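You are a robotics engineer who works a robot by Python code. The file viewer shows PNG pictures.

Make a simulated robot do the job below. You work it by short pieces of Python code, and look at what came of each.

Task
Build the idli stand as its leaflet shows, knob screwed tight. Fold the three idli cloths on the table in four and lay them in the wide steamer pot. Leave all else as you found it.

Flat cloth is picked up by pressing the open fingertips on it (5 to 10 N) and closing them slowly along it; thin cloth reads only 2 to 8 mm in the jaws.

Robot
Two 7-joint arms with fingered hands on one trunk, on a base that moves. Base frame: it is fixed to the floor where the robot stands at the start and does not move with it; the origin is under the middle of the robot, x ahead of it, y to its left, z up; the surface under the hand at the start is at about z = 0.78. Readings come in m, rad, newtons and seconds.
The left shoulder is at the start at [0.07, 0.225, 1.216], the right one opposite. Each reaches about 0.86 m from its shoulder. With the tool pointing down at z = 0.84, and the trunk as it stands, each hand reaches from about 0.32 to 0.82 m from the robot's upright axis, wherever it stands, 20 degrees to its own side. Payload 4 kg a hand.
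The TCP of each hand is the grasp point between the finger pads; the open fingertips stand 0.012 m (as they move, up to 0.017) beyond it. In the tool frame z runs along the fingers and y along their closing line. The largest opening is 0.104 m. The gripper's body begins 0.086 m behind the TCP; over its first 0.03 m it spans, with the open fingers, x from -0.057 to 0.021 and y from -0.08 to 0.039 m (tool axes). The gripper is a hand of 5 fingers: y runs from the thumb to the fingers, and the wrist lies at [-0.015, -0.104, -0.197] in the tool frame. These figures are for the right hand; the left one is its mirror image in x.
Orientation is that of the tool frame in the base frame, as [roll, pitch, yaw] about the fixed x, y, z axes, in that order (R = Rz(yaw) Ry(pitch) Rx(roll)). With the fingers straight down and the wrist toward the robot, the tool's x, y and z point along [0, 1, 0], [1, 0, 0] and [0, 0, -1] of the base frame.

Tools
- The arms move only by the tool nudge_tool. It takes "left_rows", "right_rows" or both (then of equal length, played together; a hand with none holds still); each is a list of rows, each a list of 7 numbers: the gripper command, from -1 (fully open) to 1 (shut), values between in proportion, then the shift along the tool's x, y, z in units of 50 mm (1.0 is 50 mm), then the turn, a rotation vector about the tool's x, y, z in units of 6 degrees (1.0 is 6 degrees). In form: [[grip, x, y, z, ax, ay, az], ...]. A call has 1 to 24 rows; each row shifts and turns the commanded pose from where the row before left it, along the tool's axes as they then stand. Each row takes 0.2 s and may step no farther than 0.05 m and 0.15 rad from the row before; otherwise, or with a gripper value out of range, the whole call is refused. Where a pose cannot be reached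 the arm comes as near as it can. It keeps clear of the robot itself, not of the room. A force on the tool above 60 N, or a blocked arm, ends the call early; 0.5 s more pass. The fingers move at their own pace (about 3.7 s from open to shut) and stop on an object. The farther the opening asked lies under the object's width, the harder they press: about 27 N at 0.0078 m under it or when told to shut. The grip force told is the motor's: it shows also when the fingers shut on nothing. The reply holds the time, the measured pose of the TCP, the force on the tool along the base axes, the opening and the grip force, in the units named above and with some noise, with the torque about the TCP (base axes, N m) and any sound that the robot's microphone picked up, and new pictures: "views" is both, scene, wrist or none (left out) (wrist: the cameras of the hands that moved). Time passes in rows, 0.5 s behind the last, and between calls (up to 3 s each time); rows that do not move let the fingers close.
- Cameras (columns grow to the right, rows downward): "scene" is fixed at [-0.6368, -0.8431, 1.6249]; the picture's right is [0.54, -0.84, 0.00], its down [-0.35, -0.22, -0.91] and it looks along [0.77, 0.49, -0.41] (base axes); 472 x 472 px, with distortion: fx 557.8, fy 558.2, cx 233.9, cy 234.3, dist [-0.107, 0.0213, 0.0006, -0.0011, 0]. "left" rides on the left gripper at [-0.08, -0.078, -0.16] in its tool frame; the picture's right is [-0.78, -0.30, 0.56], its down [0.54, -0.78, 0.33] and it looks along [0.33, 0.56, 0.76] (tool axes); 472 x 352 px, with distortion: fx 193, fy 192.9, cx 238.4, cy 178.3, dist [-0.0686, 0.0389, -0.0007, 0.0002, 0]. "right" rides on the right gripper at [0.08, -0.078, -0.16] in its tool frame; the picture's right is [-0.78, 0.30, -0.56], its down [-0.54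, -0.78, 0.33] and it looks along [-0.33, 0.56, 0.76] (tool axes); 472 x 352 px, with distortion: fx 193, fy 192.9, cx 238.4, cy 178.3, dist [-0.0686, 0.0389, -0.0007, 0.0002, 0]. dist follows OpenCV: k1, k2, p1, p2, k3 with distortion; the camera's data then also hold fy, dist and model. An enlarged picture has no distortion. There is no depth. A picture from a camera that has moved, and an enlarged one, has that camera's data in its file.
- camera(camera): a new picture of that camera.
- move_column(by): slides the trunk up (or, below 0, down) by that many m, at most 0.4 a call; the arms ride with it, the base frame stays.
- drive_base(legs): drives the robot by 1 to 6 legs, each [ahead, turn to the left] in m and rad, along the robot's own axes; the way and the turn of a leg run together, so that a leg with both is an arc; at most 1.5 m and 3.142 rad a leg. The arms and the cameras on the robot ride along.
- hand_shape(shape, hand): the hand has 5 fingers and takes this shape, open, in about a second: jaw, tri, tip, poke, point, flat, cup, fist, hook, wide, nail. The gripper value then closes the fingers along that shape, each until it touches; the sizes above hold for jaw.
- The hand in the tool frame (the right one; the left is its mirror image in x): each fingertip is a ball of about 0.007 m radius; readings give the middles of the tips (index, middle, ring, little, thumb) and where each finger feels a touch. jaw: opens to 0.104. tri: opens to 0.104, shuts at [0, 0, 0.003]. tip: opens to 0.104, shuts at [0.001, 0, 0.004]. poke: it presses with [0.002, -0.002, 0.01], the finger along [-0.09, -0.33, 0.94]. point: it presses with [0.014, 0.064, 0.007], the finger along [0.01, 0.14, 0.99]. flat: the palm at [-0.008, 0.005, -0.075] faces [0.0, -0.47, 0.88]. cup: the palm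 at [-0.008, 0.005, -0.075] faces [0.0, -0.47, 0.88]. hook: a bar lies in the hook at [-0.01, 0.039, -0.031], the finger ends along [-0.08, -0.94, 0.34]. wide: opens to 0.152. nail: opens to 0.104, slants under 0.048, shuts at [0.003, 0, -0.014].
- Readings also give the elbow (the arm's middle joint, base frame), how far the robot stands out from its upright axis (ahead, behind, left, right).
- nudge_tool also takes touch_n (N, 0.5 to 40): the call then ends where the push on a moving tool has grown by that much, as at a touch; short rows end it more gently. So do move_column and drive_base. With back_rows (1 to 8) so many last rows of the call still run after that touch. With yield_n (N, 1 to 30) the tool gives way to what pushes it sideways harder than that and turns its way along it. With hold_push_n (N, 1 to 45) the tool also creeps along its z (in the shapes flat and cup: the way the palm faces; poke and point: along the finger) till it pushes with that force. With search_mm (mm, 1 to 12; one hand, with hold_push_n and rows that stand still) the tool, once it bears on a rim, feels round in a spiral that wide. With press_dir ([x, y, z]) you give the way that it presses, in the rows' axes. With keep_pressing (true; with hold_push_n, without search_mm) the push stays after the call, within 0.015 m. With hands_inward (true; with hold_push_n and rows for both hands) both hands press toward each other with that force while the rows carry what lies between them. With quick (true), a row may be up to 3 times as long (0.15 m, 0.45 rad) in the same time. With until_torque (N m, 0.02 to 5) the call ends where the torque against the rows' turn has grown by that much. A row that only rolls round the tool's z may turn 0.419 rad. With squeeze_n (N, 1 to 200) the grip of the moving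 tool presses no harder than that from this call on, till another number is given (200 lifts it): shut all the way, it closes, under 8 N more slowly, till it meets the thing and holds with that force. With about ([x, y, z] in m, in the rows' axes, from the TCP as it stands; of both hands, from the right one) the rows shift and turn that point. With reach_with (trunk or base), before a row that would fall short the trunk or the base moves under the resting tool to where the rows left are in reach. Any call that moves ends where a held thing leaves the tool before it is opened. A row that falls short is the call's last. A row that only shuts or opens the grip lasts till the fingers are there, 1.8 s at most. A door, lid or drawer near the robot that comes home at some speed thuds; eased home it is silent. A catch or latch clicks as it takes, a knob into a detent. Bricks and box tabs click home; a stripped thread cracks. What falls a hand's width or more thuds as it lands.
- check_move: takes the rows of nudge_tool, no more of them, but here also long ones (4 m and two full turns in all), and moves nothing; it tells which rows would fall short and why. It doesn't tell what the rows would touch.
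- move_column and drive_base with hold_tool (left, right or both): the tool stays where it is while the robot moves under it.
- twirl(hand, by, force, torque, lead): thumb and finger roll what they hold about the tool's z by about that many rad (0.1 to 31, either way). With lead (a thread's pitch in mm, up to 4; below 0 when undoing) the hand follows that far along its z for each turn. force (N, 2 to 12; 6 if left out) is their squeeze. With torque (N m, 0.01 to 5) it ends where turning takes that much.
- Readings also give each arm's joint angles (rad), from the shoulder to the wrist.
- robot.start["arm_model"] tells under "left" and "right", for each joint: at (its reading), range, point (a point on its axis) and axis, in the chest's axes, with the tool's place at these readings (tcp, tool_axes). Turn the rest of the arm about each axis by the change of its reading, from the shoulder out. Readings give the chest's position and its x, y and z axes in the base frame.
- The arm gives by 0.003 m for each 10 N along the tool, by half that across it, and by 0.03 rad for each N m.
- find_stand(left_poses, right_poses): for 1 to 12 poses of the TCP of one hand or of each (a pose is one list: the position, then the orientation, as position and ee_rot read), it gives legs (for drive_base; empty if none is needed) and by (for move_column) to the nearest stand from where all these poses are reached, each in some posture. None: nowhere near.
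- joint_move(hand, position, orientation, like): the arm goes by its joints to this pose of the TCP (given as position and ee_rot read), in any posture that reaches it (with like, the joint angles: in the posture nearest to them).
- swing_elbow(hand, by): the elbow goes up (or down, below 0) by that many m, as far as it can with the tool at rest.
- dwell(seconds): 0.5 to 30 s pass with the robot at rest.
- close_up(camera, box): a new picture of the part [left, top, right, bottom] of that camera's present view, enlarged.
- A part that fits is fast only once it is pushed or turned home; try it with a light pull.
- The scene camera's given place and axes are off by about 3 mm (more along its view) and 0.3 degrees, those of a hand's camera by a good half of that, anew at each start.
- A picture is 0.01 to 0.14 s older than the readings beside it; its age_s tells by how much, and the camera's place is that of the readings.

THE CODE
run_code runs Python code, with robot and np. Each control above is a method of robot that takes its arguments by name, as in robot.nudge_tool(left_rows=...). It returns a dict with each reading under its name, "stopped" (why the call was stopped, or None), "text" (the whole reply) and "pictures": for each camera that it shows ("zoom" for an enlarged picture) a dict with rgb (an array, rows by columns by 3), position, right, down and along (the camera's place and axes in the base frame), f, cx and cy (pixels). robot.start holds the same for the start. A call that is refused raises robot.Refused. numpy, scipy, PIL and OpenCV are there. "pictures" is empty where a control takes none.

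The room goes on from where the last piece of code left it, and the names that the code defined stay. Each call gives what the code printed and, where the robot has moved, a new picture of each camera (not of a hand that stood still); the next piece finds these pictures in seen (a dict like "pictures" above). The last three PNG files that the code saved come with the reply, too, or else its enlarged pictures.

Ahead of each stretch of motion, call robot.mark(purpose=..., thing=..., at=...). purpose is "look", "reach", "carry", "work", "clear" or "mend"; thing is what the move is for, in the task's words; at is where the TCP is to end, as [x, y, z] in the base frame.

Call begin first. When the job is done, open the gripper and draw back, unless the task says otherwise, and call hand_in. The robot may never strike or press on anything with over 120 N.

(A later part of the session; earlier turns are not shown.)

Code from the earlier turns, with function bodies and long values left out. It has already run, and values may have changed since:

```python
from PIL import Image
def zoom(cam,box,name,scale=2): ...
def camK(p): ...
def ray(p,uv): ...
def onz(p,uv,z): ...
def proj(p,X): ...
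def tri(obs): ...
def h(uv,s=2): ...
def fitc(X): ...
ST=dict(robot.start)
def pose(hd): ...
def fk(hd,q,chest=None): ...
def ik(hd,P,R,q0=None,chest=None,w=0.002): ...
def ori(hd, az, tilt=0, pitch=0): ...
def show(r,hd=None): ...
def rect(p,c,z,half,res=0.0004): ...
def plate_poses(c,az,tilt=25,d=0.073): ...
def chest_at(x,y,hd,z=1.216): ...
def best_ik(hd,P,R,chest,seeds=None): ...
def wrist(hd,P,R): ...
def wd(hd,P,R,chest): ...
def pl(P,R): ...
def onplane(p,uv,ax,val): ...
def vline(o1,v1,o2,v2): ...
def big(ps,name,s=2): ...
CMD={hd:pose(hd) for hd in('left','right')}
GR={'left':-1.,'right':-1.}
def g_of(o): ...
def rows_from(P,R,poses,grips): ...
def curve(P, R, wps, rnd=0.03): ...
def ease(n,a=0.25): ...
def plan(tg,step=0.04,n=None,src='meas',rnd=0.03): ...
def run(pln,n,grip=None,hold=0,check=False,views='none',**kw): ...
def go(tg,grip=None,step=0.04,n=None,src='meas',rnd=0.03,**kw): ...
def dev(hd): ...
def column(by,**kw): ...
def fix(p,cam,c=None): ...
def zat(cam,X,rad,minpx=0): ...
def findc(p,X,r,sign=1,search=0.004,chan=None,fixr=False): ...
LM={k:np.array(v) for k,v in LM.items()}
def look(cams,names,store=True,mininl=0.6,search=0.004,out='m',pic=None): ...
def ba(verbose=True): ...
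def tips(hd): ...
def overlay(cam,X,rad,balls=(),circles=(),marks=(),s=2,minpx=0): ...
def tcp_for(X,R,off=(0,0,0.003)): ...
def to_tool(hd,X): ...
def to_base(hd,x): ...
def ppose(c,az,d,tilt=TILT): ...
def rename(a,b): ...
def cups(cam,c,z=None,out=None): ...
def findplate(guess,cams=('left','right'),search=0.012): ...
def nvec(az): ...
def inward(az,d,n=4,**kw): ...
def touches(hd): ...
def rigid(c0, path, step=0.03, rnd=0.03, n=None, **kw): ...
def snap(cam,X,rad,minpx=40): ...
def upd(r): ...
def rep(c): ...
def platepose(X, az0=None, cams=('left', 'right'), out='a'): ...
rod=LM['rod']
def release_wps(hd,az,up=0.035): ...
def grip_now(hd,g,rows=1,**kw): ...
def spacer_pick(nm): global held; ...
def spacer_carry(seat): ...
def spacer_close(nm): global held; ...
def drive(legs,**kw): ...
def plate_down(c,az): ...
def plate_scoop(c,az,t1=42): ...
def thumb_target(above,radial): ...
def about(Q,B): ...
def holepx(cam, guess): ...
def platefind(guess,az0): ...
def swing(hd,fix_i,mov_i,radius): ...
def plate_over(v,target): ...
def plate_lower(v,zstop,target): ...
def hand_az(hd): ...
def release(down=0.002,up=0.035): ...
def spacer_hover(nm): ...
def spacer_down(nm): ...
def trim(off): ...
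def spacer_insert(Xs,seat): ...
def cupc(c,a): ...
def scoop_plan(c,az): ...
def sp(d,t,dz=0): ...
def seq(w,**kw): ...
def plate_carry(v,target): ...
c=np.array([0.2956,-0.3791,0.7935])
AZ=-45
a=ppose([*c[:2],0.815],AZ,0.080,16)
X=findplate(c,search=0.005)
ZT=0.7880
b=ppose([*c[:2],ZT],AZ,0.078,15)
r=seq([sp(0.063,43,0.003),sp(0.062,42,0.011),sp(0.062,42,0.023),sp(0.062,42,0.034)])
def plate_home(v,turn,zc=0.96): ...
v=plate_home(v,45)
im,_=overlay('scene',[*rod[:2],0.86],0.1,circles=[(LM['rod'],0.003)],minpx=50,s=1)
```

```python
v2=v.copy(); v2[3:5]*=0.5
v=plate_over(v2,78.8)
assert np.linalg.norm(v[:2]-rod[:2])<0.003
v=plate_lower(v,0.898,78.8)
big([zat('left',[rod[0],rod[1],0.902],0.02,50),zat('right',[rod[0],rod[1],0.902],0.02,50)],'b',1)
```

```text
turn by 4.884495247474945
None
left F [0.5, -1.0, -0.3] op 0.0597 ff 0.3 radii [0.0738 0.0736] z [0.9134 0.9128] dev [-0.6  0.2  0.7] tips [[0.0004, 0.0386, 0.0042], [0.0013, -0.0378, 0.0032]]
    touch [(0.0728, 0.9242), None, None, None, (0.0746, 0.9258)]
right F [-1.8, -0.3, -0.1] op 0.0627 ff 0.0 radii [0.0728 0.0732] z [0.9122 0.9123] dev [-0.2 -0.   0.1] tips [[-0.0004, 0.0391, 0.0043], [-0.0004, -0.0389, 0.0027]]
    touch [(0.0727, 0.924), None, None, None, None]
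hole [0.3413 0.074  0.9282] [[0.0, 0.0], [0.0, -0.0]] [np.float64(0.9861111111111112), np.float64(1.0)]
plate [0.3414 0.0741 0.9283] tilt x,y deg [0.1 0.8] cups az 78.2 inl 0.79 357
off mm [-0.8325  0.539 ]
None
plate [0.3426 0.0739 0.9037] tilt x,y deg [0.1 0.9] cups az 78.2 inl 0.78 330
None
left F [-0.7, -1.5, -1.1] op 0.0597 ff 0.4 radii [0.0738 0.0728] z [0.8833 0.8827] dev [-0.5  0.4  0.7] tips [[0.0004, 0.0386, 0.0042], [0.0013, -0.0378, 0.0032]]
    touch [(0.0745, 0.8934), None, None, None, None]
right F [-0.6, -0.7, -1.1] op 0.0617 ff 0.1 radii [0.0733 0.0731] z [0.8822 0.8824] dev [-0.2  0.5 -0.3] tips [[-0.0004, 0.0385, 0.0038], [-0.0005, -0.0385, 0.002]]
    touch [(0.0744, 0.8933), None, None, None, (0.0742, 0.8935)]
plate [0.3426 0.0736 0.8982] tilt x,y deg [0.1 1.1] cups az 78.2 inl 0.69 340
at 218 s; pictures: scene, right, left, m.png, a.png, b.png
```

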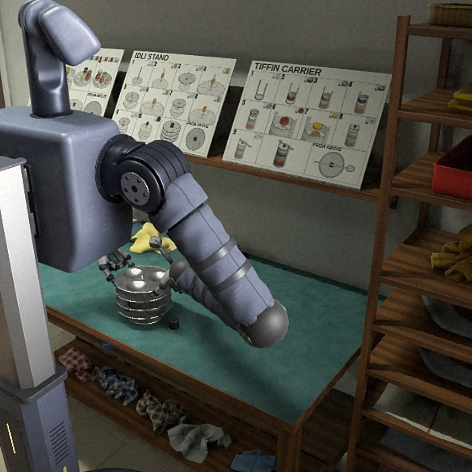

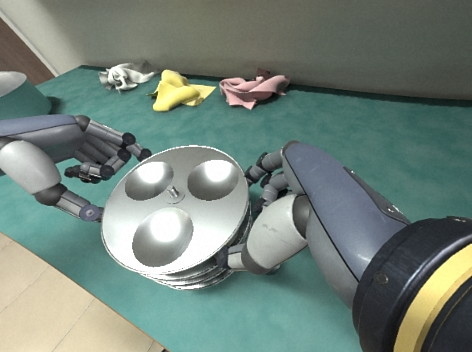

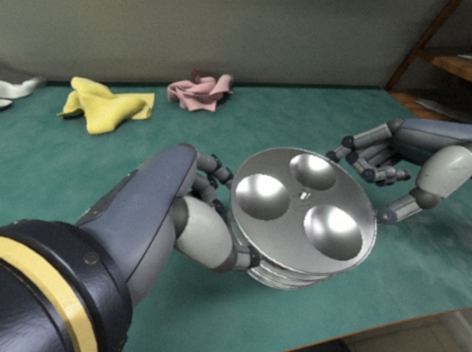

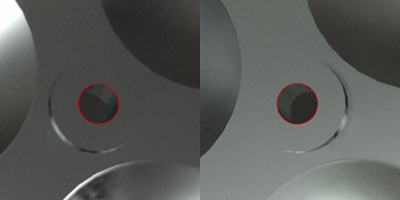

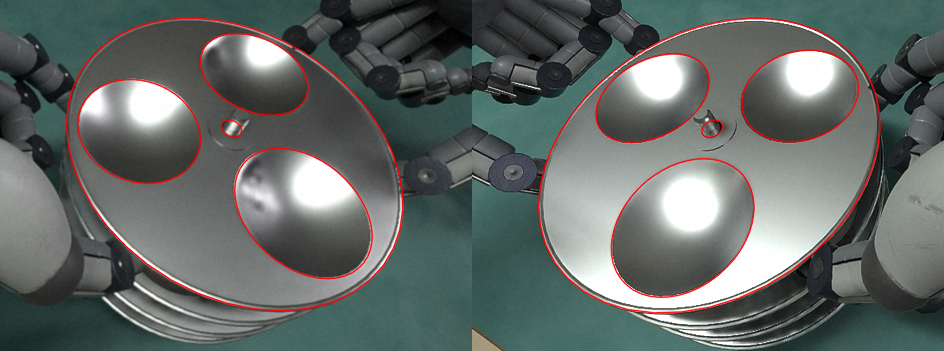

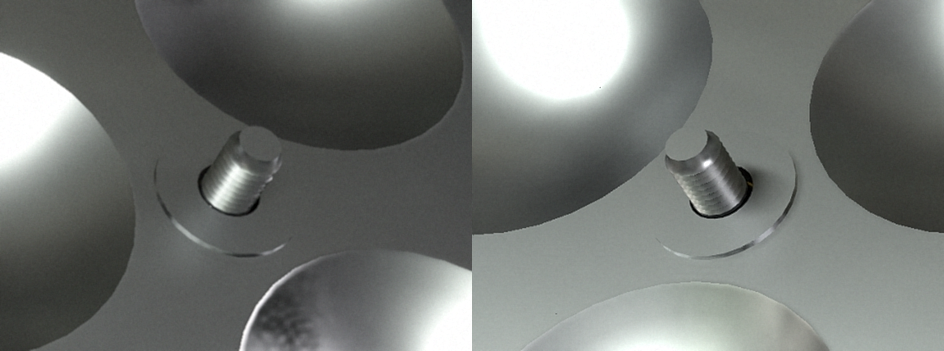

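```python
def release(down=0.002,up=0.03):
    robot.mark(purpose='clear',thing='idli plate',at=list(map(float,pose('right')[0]-0.04*nvec(hand_az('right'))+[0,0,up])))
    tg={}
    for hd in CMD:
        P,R=pose(hd); n=(1 if hd=='left' else -1)*nvec(hand_az(hd))
        tg[hd]=[(P+0.004*n-[0,0,down],R),(P+0.019*n-[0,0,down],R),(P+0.042*n+[0,0,up],R)]
    r=go(tg,step=0.011,rnd=0.004)
    if r['stopped']: r=go({hd:w[1:] for hd,w in tg.items()},step=0.014,rnd=0.004)
    return r
r=release(0.002,0.012)
K=LM['knob'].copy(); Rk=ori('right',0,3)
robot.mark(purpose='reach',thing='knob',at=[float(K[0]),float(K[1]),0.798])
Pk=tcp_for([K[0],K[1],0.795],Rk,(0.0003,-0.0005,0.003))
r=go({'right':[(np.array([0.345,-0.048,0.885]),ori('right',3,18)),(Pk+[0,-0.006,0.045],Rk)]},grip={'right':g_of(0.044)},step=0.02); show(r)
v=platepose([rod[0],rod[1],0.896],78,cams=('left','scene'))
o=look(['right'],['knob'],store=False)
im,_=overlay('scene',[0.34,0.02,0.87],0.11,circles=[(LM['rod'],0.003)],minpx=50,s=2); Image.fromarray(im).save('b.png')
```

```text
t 223.1 stopped None
left pos [0.336, 0.1792, 0.8982] rot [3.128, 0.728, 1.636] F [-0.7, -0.2, -1.4] T [-0.5, -0.26, -0.13] open 0.0601 ff 0.0 elbow [0.022, 0.515, 1.163] q [-0.382, 1.101, -0.527, 2.178, 0.066, -0.305, 1.599]
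right pos [0.3409, -0.0355, 0.8432] rot [3.138, -0.051, 1.574] F [-0.6, -1.1, 1.6] T [0.26, -0.01, 0.2] open 0.0426 ff 0.1 elbow [0.16, -0.362, 1.029] q [0.272, 0.49, -1.286, 2.072, -0.225, -1.47, 1.365]
   right joints allow a turn about the tool's z of [1.222, -1.571]
plate [0.3427 0.0738 0.8962] tilt x,y deg [-0.1  0.2] cups az 77.2 inl 0.79 308
right knob [ 0.3409 -0.0283  0.8052] d_mm [1.  0.3] r 12.55 inl 0.67
at 223 s; pictures: scene, right, left, a.png, m.png, b.png
```

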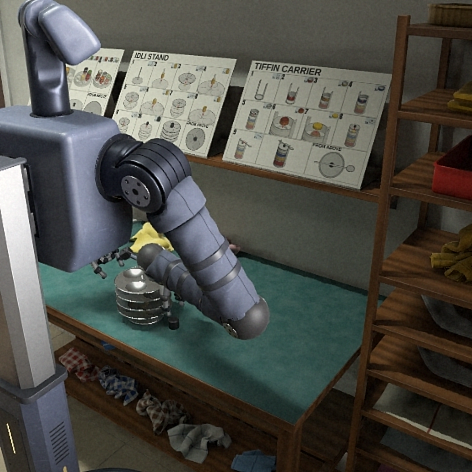

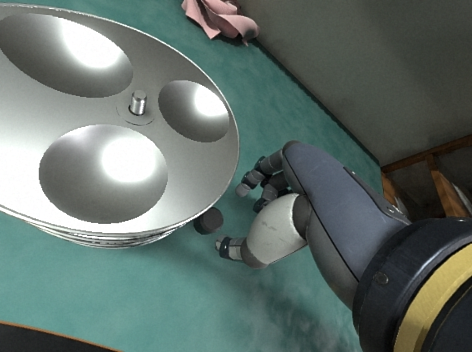

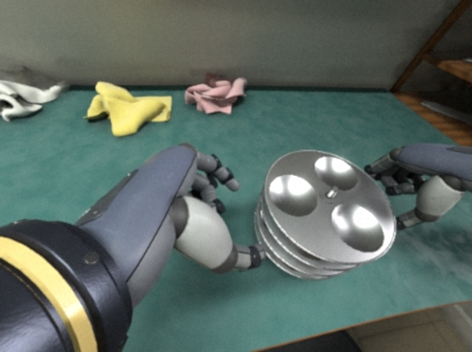

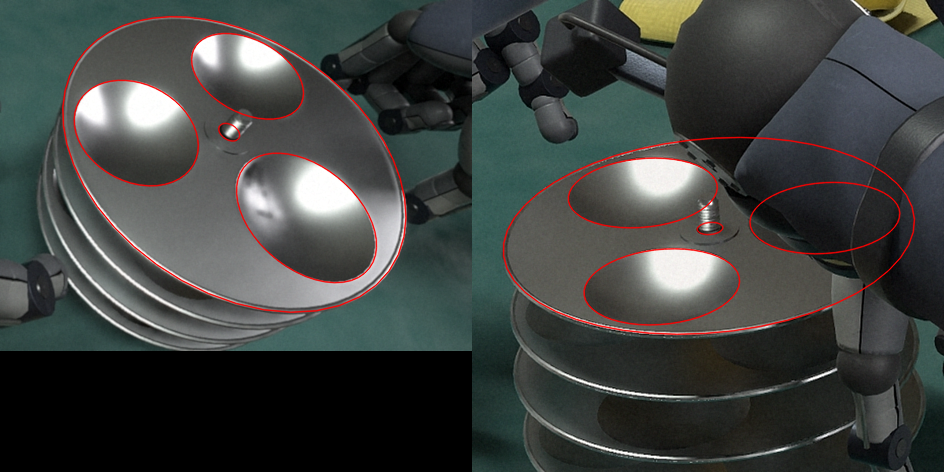

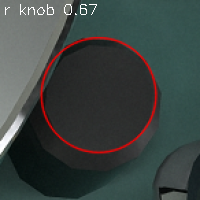

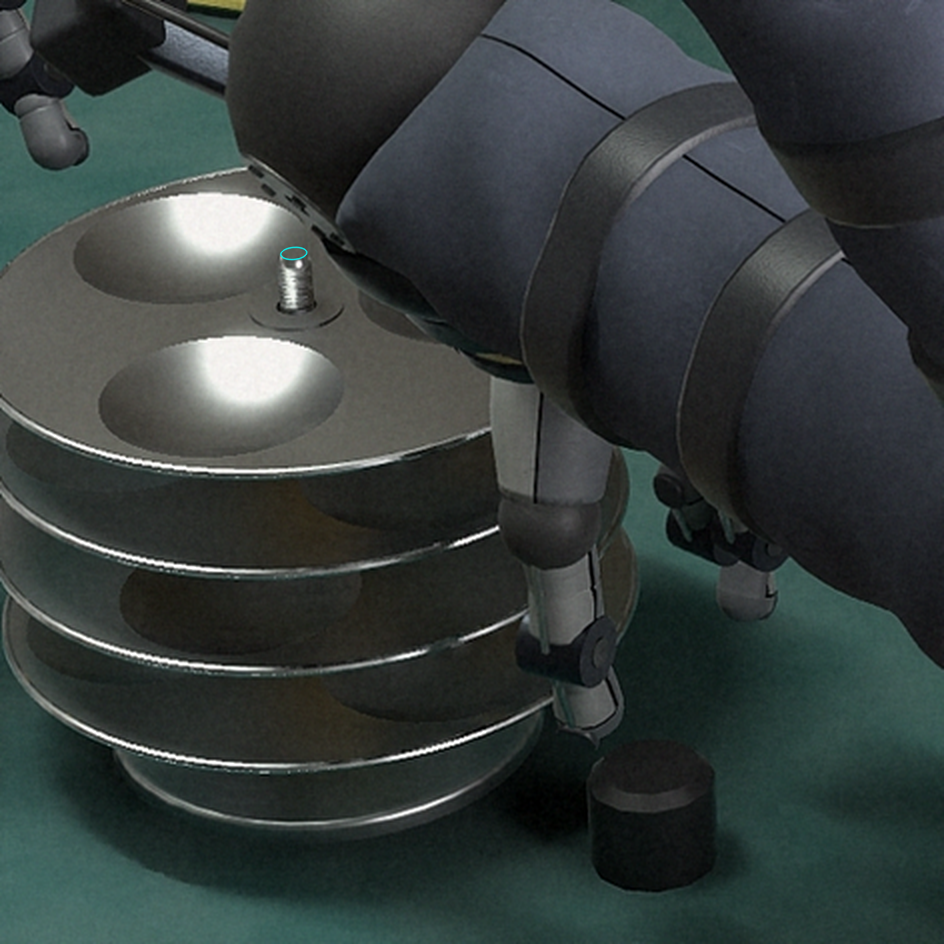

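```python
Pk=tcp_for([0.3399,-0.0286,0.795],Rk,(0.0008,-0.0005,0.003))
r=go({'right':[(Pk+[0,-0.002,0.02],Rk),(Pk,Rk)]},grip={'right':g_of(0.040)},step=0.012); show(r,'right'); print(pose('right')[0]-Pk)
T=tips('right'); print('tips rel',T[[0,4]]-K)
o=look(['right','scene'],['knob'],store=False,mininl=0.5)
big([{'rgb':overlay(cam,K,0.04,balls=T[[0,4]],circles=[(K,0.012),(K-[0,0,0.003],0.015)],minpx=50,s=1)[0]} for cam in('right','scene')],'a',1)
v=platepose([rod[0],rod[1],0.896],78,cams=('left','scene'),out='b')
```

```text
t 224.5 stopped None
right pos [0.3407, -0.0292, 0.798] rot [3.14, -0.051, 1.566] F [-0.6, 0.2, -1.6] T [0.11, -0.37, 0.01] open 0.0406 ff 0.0 elbow [0.154, -0.352, 1.023] q [0.251, 0.459, -1.319, 1.922, -0.276, -1.363, 1.429]
   right joints allow a turn about the tool's z of [1.396, -1.745]
[0.0003 0.0004 0.    ]
tips rel [[ 0.0284 -0.0013 -0.0114]
 [-0.0276 -0.001  -0.01  ]]
scene knob [ 0.3399 -0.0285  0.8052] d_mm [0.  0.1] r 11.72 inl 0.76
plate [0.3428 0.0739 0.8962] tilt x,y deg [-0.   0.1] cups az 77.3 inl 0.8 244
at 224 s; pictures: scene, right, m.png, a.png, b.png
```

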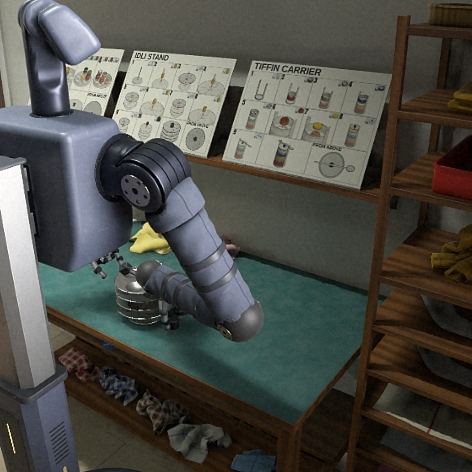

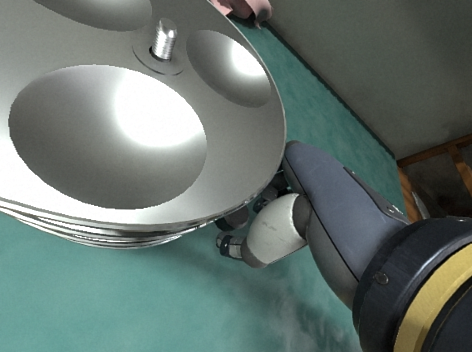

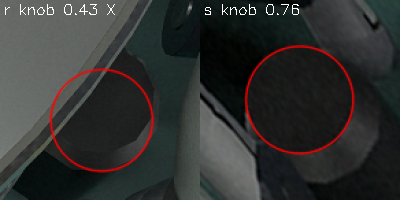

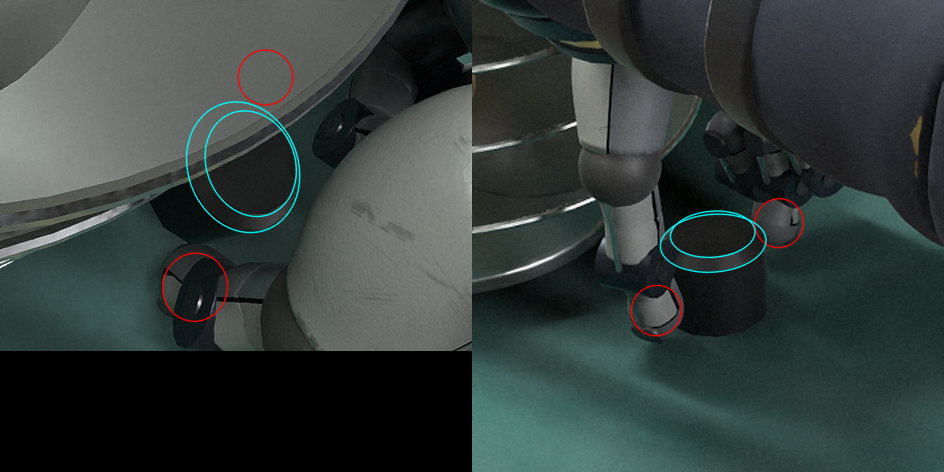

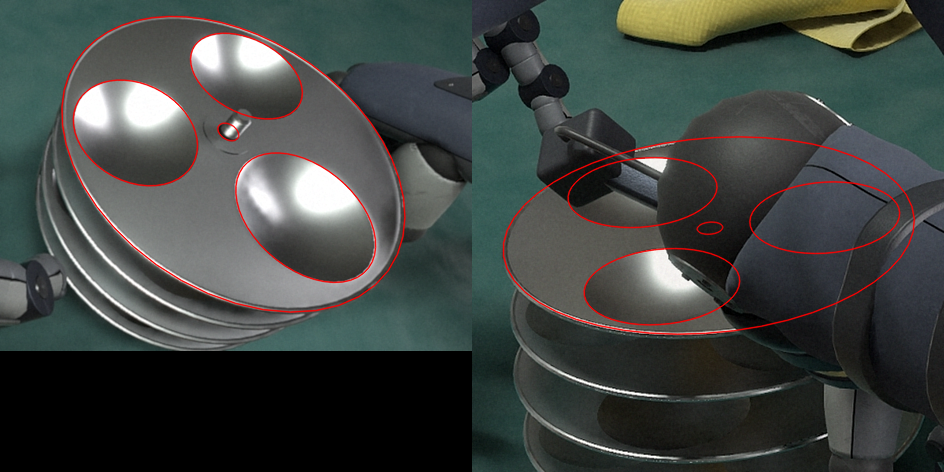

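```python
r=grip_now('right',1,2,squeeze_n=7); print(r['stopped'],'open',r['right_opening'],'ff',r['right_finger_force'],r.get('right_touch'),np.array(r['right_fingertips'])[[0,4]].tolist())
assert r['right_opening']>0.02
o=look(['scene'],['knob'],store=False,mininl=0.5); Kt=o['scene','knob'][0]
held=to_tool('right',Kt); axis_t=pose('right')[1].T@np.array([0,0,1.]); print(held,axis_t)
robot.mark(purpose='carry',thing='knob',at=[float(rod[0]),float(rod[1]),0.925])
Rk2=ori('right',75,3); P,_=pose('right')
Pt=rod+[0,0,0.025+0.005]-Rk2@held
tg={'right':[(P+[0,-0.008,0.03],Rk),(P+[0,-0.012,0.135],ori('right',20,3)),(Pt+[0,-0.02,0.008],ori('right',65,3)),(Pt,Rk2)]}
go(tg,step=0.03,check=True)
r=go(tg,step=0.03,rnd=0.025); show(r,'right'); print(pose('right')[0]-Pt)
LM['kh']=to_base('right',held); o=look(['right','left','scene'],['kh'],store=False,mininl=0.5)
X=LM['kh']
ims=[overlay(cam,rod+[0,0,0.012],0.035,circles=[(X,0.0118),(X-[0,0,0.025],0.015),(rod,0.003)],minpx=50,s=1)[0] for cam in('left','right','scene')]
big([{'rgb':i} for i in ims],'a',1)
```

```text
None open 0.0234 ff 7.0 [[0.0009, 0.0138, 0.0035], None, None, None, [-0.0007, -0.0147, 0.0029]] [[0.0, 0.0177, 0.0042], [-0.0002, -0.0191, 0.0027]]
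scene knob [ 0.3402 -0.0284  0.8052] d_mm [0.3 0.2] r 11.88 inl 0.51
[ 0.0013 -0.0002 -0.0072] [ 0.051   0.0016 -0.9987]
every row is in reach
right fingertips at the last pose, as now bent (base frame): [[0.348, 0.091, 0.929], [0.353, 0.067, 0.985], [0.369, 0.059, 0.992], [0.38, 0.055, 0.998], [0.338, 0.054, 0.93]]
t 230.5 stopped None
right pos [0.3437, 0.0737, 0.9329] rot [3.138, -0.058, 2.878] F [-0.7, -1.7, -2.1] T [0.44, -0.39, -0.09] open 0.0231 ff 7.4 elbow [0.301, -0.342, 1.109] q [0.82, 0.433, -1.415, 2.004, 0.805, -1.028, 0.218]
   right_touch [[0.0021, 0.0136, 0.0043], None, None, None, [-0.0013, -0.014, 0.0013]]
   right joints allow a turn about the tool's z of [1.571, -3.316]
[ 0.0005  0.0002 -0.0002]
right kh [0.3432 0.075  0.9402] d_mm [0.4 1.3] r 11.93 inl 0.65
left kh [0.3431 0.074  0.9402] d_mm [0.3 0.3] r 11.85 inl 0.78
scene kh [0.3428 0.0736 0.9402] d_mm [ 0.  -0.1] r 11.58 inl 0.68
at 231 s; pictures: scene, right, m.png, a.png
```

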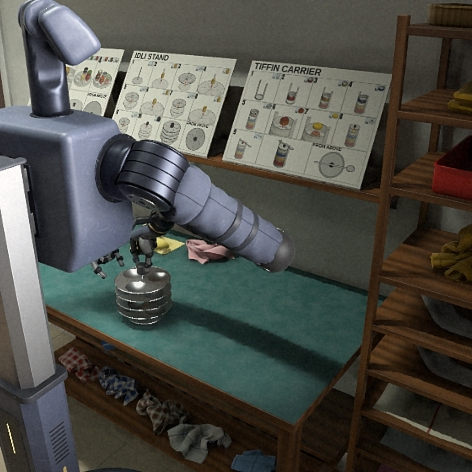

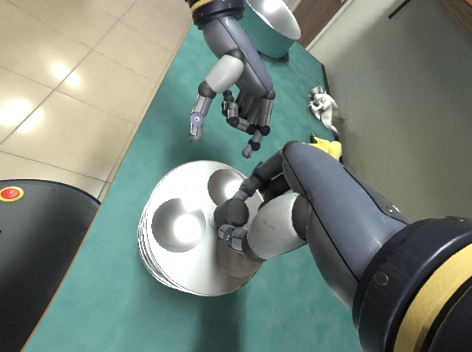

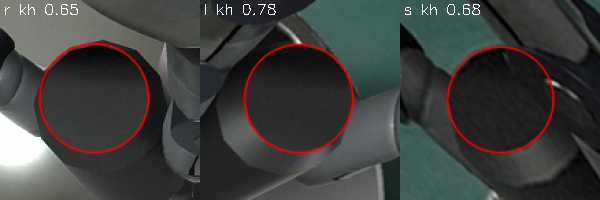

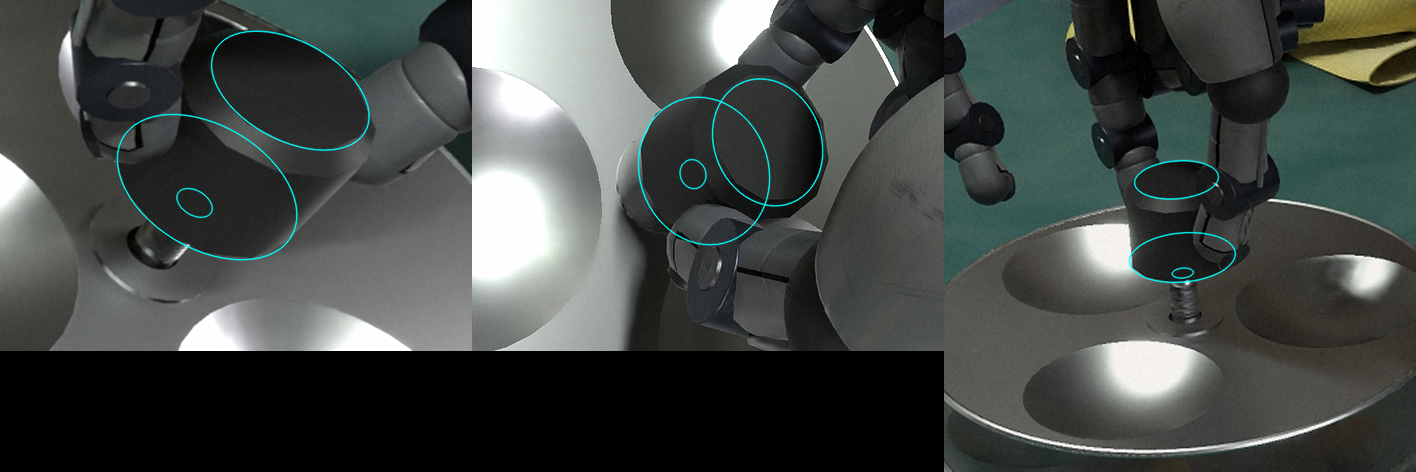

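```python
P,_=pose('right')
r=go({'right':[(P+[-0.0006,-0.0004,-0.003],Rk2),(P+[-0.0006,-0.0004,-0.016],Rk2)]},step=0.002,rnd=0.001,touch_n=5); show(r,'right')
def knobshot(out='a'):
    X=to_base('right',held); LM['kh']=X; print('knob top by hand',X,'bottom',X[2]-0.025)
    ims=[overlay(cam,rod+[0,0,0.004],0.035,circles=[(X,0.0118),(X-[0,0,0.025],0.015),([*rod[:2],0.8962],0.011)],minpx=50,s=1)[0] for cam in('left','right','scene')]
    big([{'rgb':i} for i in ims],out,1)
knobshot()
```

```text
t 232.7 stopped None
right pos [0.3429, 0.0734, 0.9174] rot [-3.14, -0.052, 2.887] F [-0.5, -1.3, -1.7] T [0.54, -0.03, 0.2] open 0.0228 ff 7.0 elbow [0.297, -0.341, 1.1041] q [0.801, 0.429, -1.433, 1.974, 0.785, -1.002, 0.195]
   right_touch [[0.001, 0.0141, 0.0041], None, None, None, [-0.0002, -0.0139, 0.0023]]
   right joints allow a turn about the tool's z of [1.571, -3.316]
knob top by hand [0.3419 0.0735 0.9247] bottom 0.8996845667874753
at 233 s; pictures: scene, right, a.png
```

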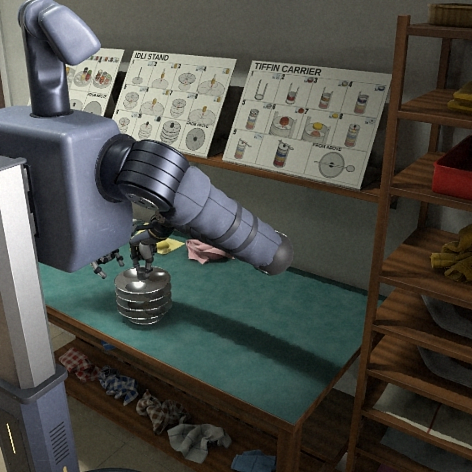

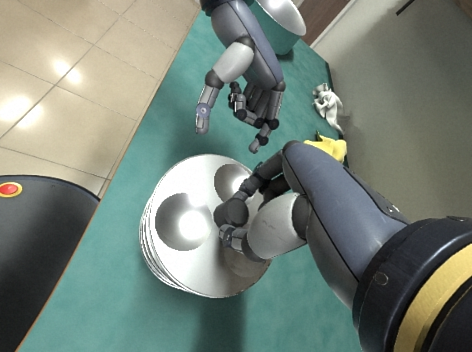

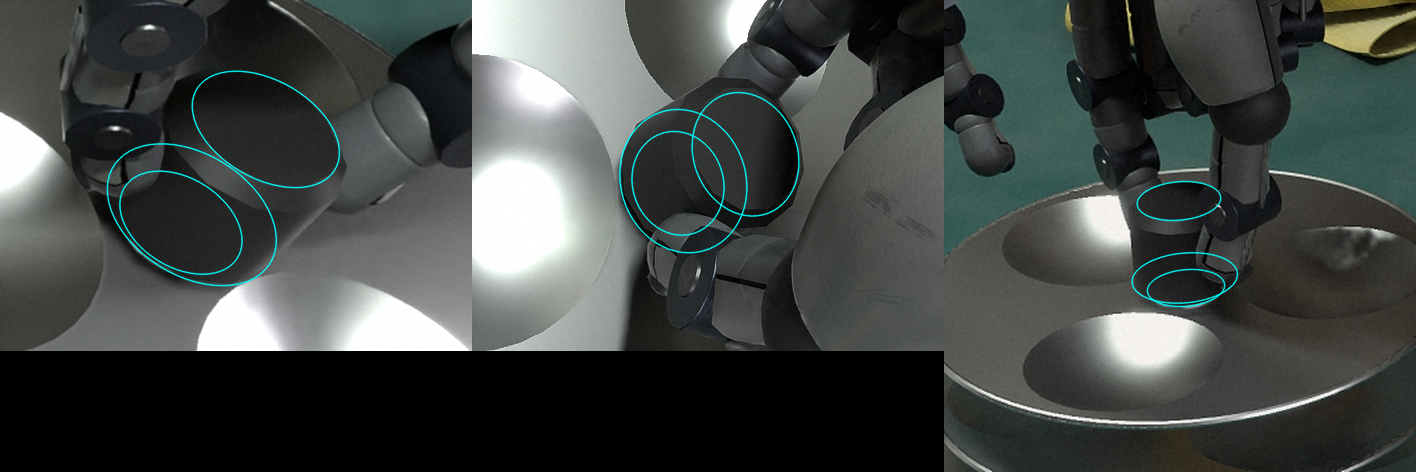

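```python
Rk0=ori('right',75,0); P,R=pose('right'); Cg=P+R@np.array([0.0005,0,0.003])
Pn=Cg-Rk0@np.array([0.0005,0,0.003]); print(Pn-P,Cg)
r=go({'right':[(Pn+[0,0,-0.001],Rk0),(Pn+[0,0,-0.007],Rk0)]},step=0.0012,rnd=0.0005,touch_n=5,hold=0); show(r,'right')
held=np.array([0.0008,-0.0002,-0.0072]); knobshot()
o=look(['right','left','scene'],['kh'],store=False,mininl=0.5)
print(tri([(fix(dict(v_[1]['p']),k[0]),v_[1]['uv']) for k,v_ in o.items()]))
```

```text
[-0.0002  0.      0.    ] [0.3423 0.0736 0.9144]
STOPPED stopped in row 9 (right hand): the force on the tool changed by as much as was asked; the commanded pose now lies on the row's line, as far along as the tool got
t 237.6 stopped stopped in row 9 (right hand): the force on the tool changed by as much as was asked; the commanded pose now lies on the row's line, as far along as the tool got
right pos [0.3432, 0.0736, 0.9166] rot [-3.14, 0.007, 2.88] F [0.2, -1.0, -0.1] T [0.51, -0.17, -0.01] open 0.0248 ff 7.0 elbow [0.295, -0.339, 1.1] q [0.789, 0.421, -1.443, 2.0, 0.693, -1.031, 0.23]
   right_touch [[0.0004, 0.0138, 0.0035], None, None, None, [0.0001, -0.0149, 0.0033]]
   right joints allow a turn about the tool's z of [1.745, -3.491]
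   stopped in row 9 (right hand) the force on the tool changed by as much as was asked; the commanded pose now lies on the row's line, as far along as the tool got
knob top by hand [0.3423 0.0736 0.9238] bottom 0.8987945330378948
right kh [0.3424 0.0747 0.9238] d_mm [0.1 1.1] r 11.88 inl 0.76
left kh [0.3425 0.0725 0.9238] d_mm [ 0.2 -1.1] r 11.81 inl 0.74
scene kh [0.3433 0.0746 0.9238] d_mm [1.  0.9] r 11.72 inl 0.60
(array([0.3419, 0.0738, 0.9248]), [[0.3, 3.1], [-1.2, 0.2], [-1.1, -0.4]])
at 238 s; pictures: scene, right, a.png, m.png
```

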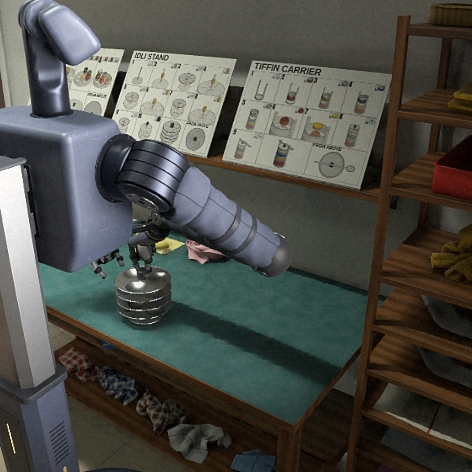

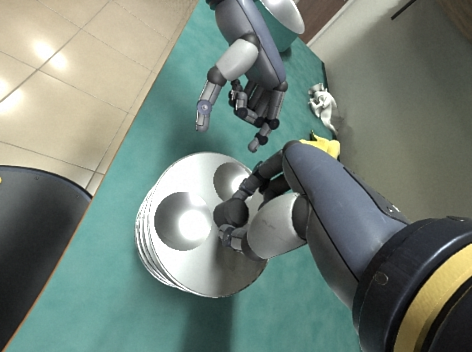

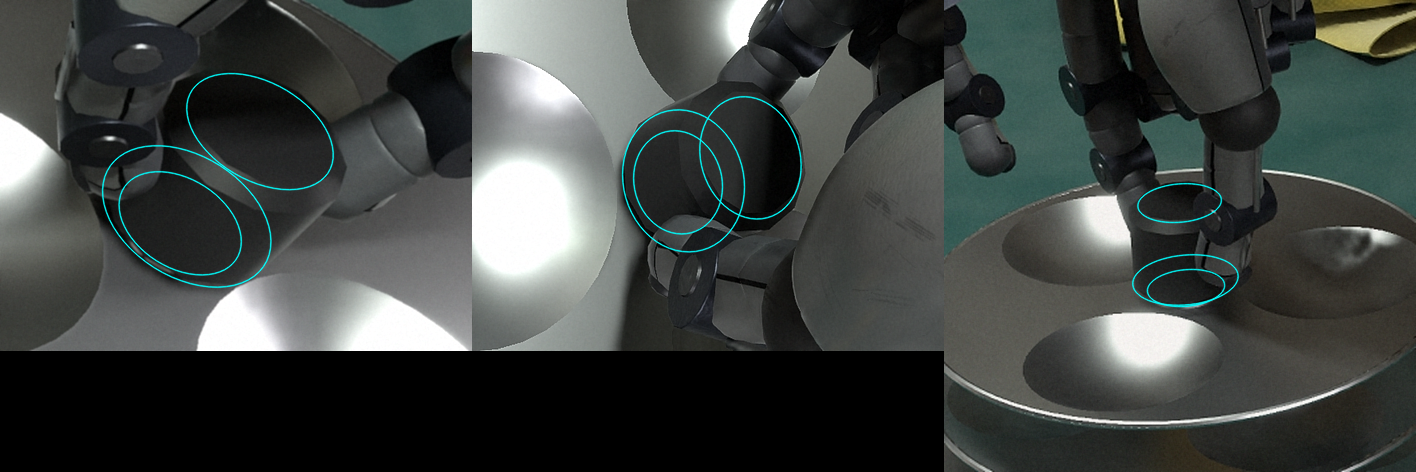

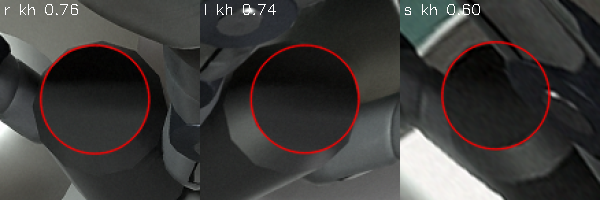

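```python
robot.mark(purpose='work',thing='knob',at=[float(rod[0]),float(rod[1]),0.913])
def knobz(z0=0.923):
    LM['kh']=np.array([rod[0],rod[1],z0]); o=look(['right','left','scene'],['kh'],store=False,mininl=0.5)
    X,e=tri([(fix(dict(v_[1]['p']),k[0]),v_[1]['uv']) for k,v_ in o.items()]); print('knob top',X,e); return X
r=upd(robot.twirl(hand='right',by=6.28,force=6,torque=0.12,lead=1.25)); print(r['text'])
X=knobz(0.9236)
v=platepose([rod[0],rod[1],0.896],77,cams=('left','scene'))
```

```text
time_s: 256.2
left_position: [0.336, 0.1793, 0.8982]
left_ee_rot: [3.128, 0.728, 1.636]
left_contact_force: [0.1, -0.3, -1.0]
left_torque: [-0.42, -0.05, -0.24]
left_opening: 0.0601
left_finger_force: 0.0
left_shape: tip
left_fingertips: [[0.0004, 0.0386, 0.0042], [0.0088, -0.0042, -0.0473], [0.0248, -0.007, -0.0552], [0.036, -0.0083, -0.062], [0.0001, -0.038, 0.0022]]
left_joint angles: [-0.382, 1.103, -0.527, 2.18, 0.066, -0.305, 1.6]
left_elbow: [0.022, 0.515, 1.163]
right_position: [0.3429, 0.073, 0.915]
right_ee_rot: [-3.14, 0.005, 2.871]
right_contact_force: [-0.4, -1.0, -0.9]
right_torque: [0.39, -0.11, -0.13]
right_opening: 0.0323
right_finger_force: 0.1
right_shape: tip
right_fingertips: [[0.0059, 0.0221, 0.0053], [-0.0082, -0.002, -0.0506], [-0.025, -0.0051, -0.0589], [-0.0369, -0.0071, -0.0647], [-0.0048, -0.024, 0.0031]]
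right_joint angles: [0.782, 0.424, -1.443, 2.0, 0.686, -1.03, 0.237]
right_elbow: [0.293, -0.34, 1.099]
trunk travel left (down, up): [-0.811, 0.129]
robot x, y, heading: [-0.0019, 0.0018, 0.011]
stands out: [0.41, 0.27, 0.6, 0.4]
chest position: [0.0001, 0.0002, 1.3162]
chest axes: [[0.9999, 0.0104, -0.0001], [-0.0104, 0.9999, -0.0001], [0.0001, 0.0001, 1.0]]
fingers rolled: 6.301
strokes: 9
right kh [0.3415 0.0741 0.9236] d_mm [-0.8  0.5] r 11.76 inl 0.72
left kh [0.3417 0.074  0.9236] d_mm [-0.5  0.4] r 11.70 inl 0.75
scene kh [0.3412 0.0727 0.9236] d_mm [-1.1 -0.9] r 11.69 inl 0.62
knob top [0.3419 0.0738 0.9231] [[0.5, 2.6], [-1.0, 0.7], [-0.9, -0.4]]
plate [0.3428 0.0739 0.8961] tilt x,y deg [-0.1  0.2] cups az 77.3 inl 0.74 224
at 256 s; pictures: scene, right, m.png, a.png
```

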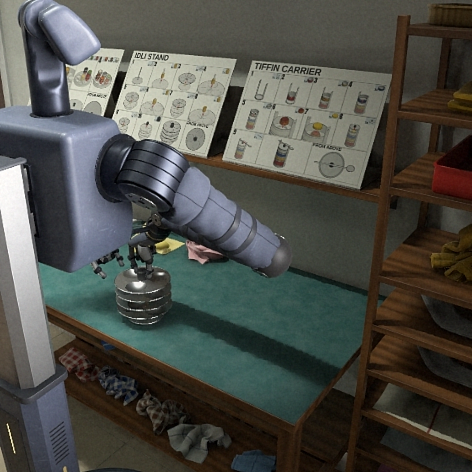

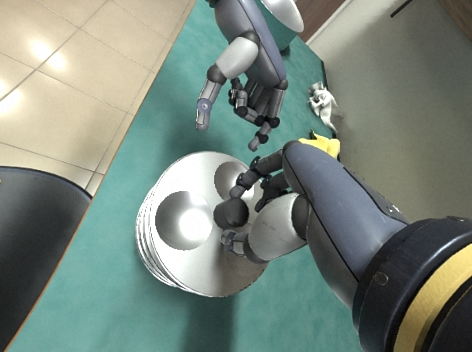

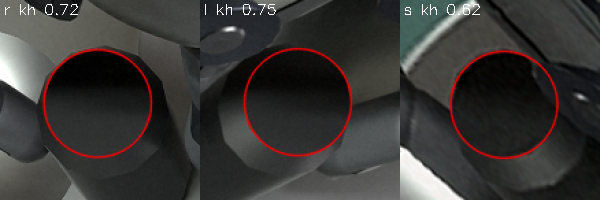

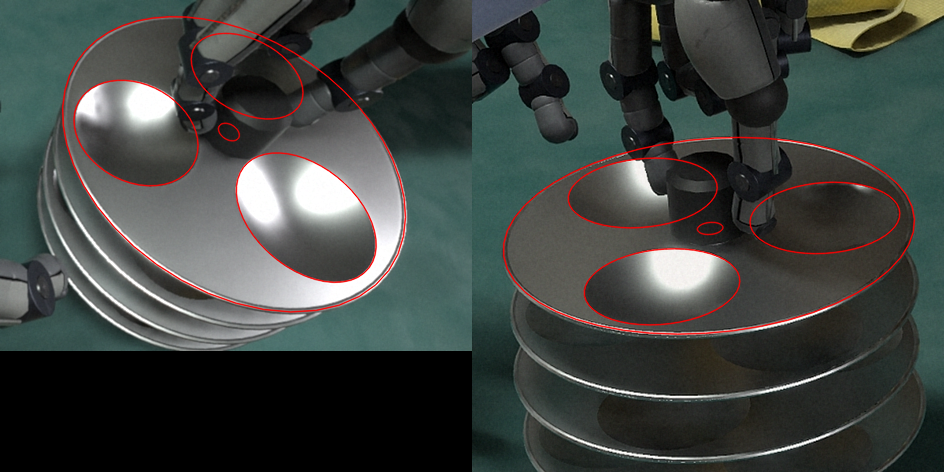

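```python
r=upd(robot.twirl(hand='right',by=12.5,force=7,torque=0.12,lead=1.5))
print({k:r[k] for k in r if k not in robot.start or k in('stopped','right_position','right_opening','right_torque','time_s','right_ee_rot')})
X=knobz(0.9213)
v=platepose([rod[0],rod[1],0.896],77,cams=('left','scene'))
```

```text
{'stopped': 'the twist at the wrist rose to the torque asked for', 'time_s': 327.9, 'right_position': [0.3499, 0.0677, 0.9133], 'right_ee_rot': [3.14, 0.002, -3.053], 'right_torque': [0.38, -0.08, -0.16], 'right_opening': 0.0446, 'right_touch': [None, None, None, None, [-0.0002, -0.0242, 0.003]], 'fingers rolled': 12.339, 'strokes': 23}
Traceback (most recent call last):
  File "code84", line 4, in <module>
    X=knobz(0.9213)
  File "code83", line 5, in knobz
    X,e=tri([(fix(dict(v_[1]['p']),k[0]),v_[1]['uv']) for k,v_ in o.items()]); print('knob top',X,e); return X
        ~~~^^^^^^^^^^^^^^^^^^^^^^^^^^^^^^^^^^^^^^^^^^^^^^^^^^^^^^^^^^^^^^^^^^
  File "code5", line 33, in tri
    X=np.linalg.solve(A,b)
numpy.linalg.LinAlgError: Singular matrix
at 328 s; pictures: scene, right, m.png
```

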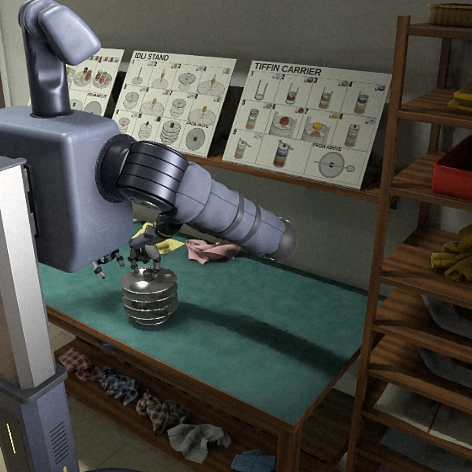

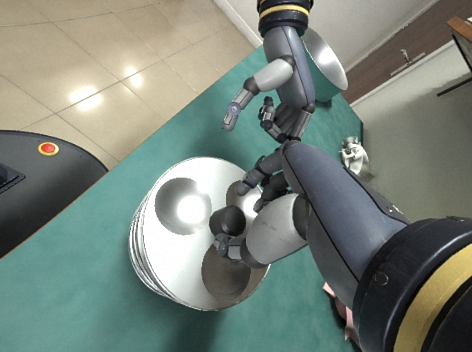

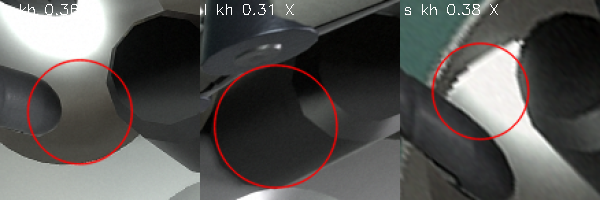

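```python
print(r['text'])
pr=fix(seen['right'],'right'); ps_=fix(seen['scene'],'scene')
X=onz(pr,(232,219),0.9213); print(X)
LM['kh']=X; o=look(['right','left','scene'],['kh'],store=False,mininl=0.5,search=0.006)
X,e=tri([(fix(dict(v_[1]['p']),k[0]),v_[1]['uv']) for k,v_ in o.items()]); print('knob top',X,e)
v=platepose([X[0],X[1],0.896],None,cams=('left','scene','right'))
im,_=overlay('scene',[X[0],X[1],0.86],0.1,circles=[([X[0],X[1],0.7805],0.052)],minpx=50,s=2); Image.fromarray(im).save('b.png')
```

```text
time_s: 327.9
left_position: [0.3357, 0.1787, 0.8984]
left_ee_rot: [3.128, 0.728, 1.636]
left_contact_force: [1.1, 0.5, -0.5]
left_torque: [-0.3, 0.09, -0.22]
left_opening: 0.0601
left_finger_force: 0.1
left_shape: tip
left_fingertips: [[0.0004, 0.0386, 0.0042], [0.0088, -0.0042, -0.0473], [0.0248, -0.007, -0.0552], [0.036, -0.0083, -0.062], [0.0001, -0.038, 0.0022]]
left_joint angles: [-0.382, 1.103, -0.527, 2.18, 0.066, -0.305, 1.6]
left_elbow: [0.022, 0.515, 1.163]
right_position: [0.3499, 0.0677, 0.9133]
right_ee_rot: [3.14, 0.002, -3.053]
right_contact_force: [-2.1, -4.6, -0.6]
right_torque: [0.38, -0.08, -0.16]
right_opening: 0.0446
right_finger_force: 0.0
right_shape: tip
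right_fingertips: [[-0.0008, 0.0291, 0.0036], [-0.0078, -0.0038, -0.0469], [-0.0249, -0.007, -0.0556], [-0.0361, -0.008, -0.0616], [0.0016, -0.0302, 0.0037]]
right_touch: [-, -, -, -, [-0.0002, -0.0242, 0.003]]
right_joint angles: [0.906, 0.424, -1.492, 1.874, 1.1, -0.927, -0.276]
right_elbow: [0.318, -0.34, 1.127]
trunk travel left (down, up): [-0.811, 0.129]
robot x, y, heading: [-0.0019, 0.0018, 0.011]
stands out: [0.42, 0.27, 0.59, 0.4]
chest position: [-0.0004, -0.0007, 1.3162]
chest axes: [[0.9999, 0.0104, 0.0003], [-0.0104, 0.9999, 0.0006], [-0.0003, -0.0006, 1.0]]
fingers rolled: 12.339
strokes: 23
stopped: the twist at the wrist rose to the torque asked for
[0.3452 0.0576 0.9213]
right kh [0.3488 0.0594 0.9213] d_mm [3.6 1.8] r 11.82 inl 0.74
left kh [0.3496 0.0572 0.9213] d_mm [ 4.4 -0.4] r 11.80 inl 0.76
scene kh [0.3498 0.0583 0.9213] d_mm [4.6 0.7] r 11.44 inl 0.75
knob top [0.3488 0.0583 0.922 ] [[0.0, 4.3], [-0.6, 1.2], [-1.6, -0.7]]
plate [0.3494 0.0579 0.897 ] tilt x,y deg [-1.2  0.6] cups az 67.1 inl 0.62 322
at 328 s; pictures: m.png, a.png, b.png
```

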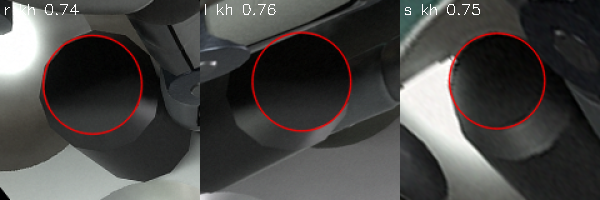

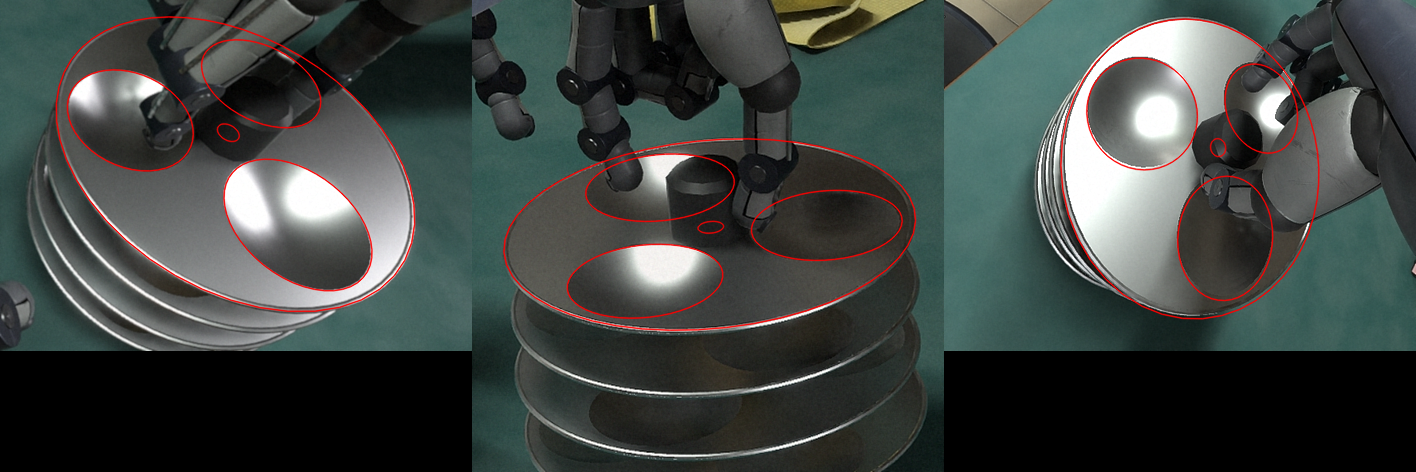

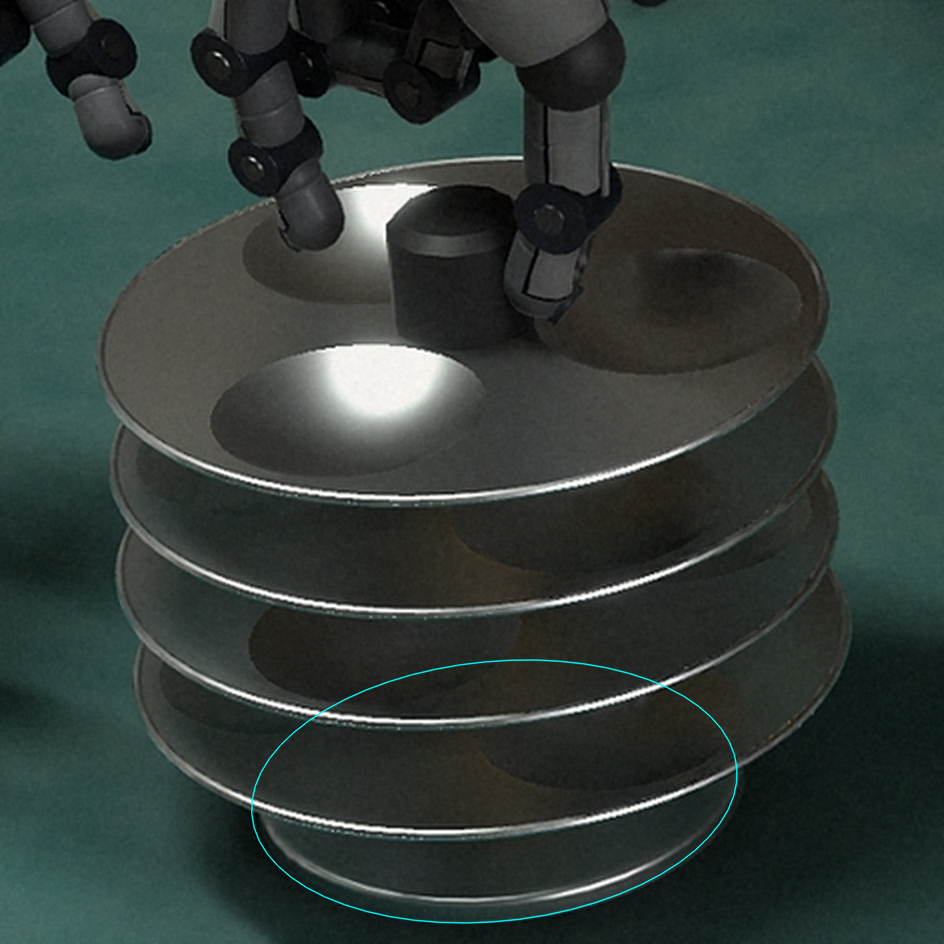

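```python
for hd in CMD: CMD[hd]=pose(hd)
GR['right']=g_of(0.045)
robot.mark(purpose='mend',thing='knob',at=[0.348,0.06,0.935])
Rt=ori('right',90,0)
r=go({'right':[(np.array([0.3485,0.0605,0.916]),ori('right',92,0)),(np.array([0.348,0.0605,0.94]),Rt)]},step=0.012,rnd=0.004)
r=upd(robot.hand_shape(shape='tri',hand='right')); GR['right']=-1; print(r['right_fingertips'],r['right_opening'])
LM['kh']=np.array([0.348,0.0605,0.9212]); o=look(['right','left','scene'],['kh'],store=False,mininl=0.5,search=0.005)
K,e=tri([(fix(dict(v_[1]['p']),k[0]),v_[1]['uv']) for k,v_ in o.items()]); print('knob top',K,e)
v=platepose([K[0],K[1],0.896],67,cams=('left','scene','right'))
im,_=overlay('scene',[K[0],K[1],0.86],0.1,circles=[([K[0],K[1],0.7805],0.052)],minpx=50,s=2); Image.fromarray(im).save('b.png')
```

```text
[[0.0078, 0.0547, 0.0034], [-0.0085, 0.0534, 0.0048], [-0.0249, -0.007, -0.0556], [-0.0361, -0.008, -0.0616], [0.0001, -0.0586, 0.0023]] 0.095
right kh [0.349  0.0563 0.9212] d_mm [ 1.  -4.2] r 12.05 inl 0.57
left kh [0.3489 0.0554 0.9212] d_mm [ 0.9 -5.1] r 11.70 inl 0.72
scene kh [0.3486 0.0546 0.9212] d_mm [ 0.6 -5.9] r 11.70 inl 0.71
knob top [0.349  0.0556 0.9211] [[-1.7, 3.4], [-1.6, -0.1], [-1.2, -0.9]]
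plate [0.3495 0.0563 0.8959] tilt x,y deg [0.2 0.6] cups az 69.2 inl 0.64 337
at 339 s; pictures: scene, right, m.png, a.png, b.png
```

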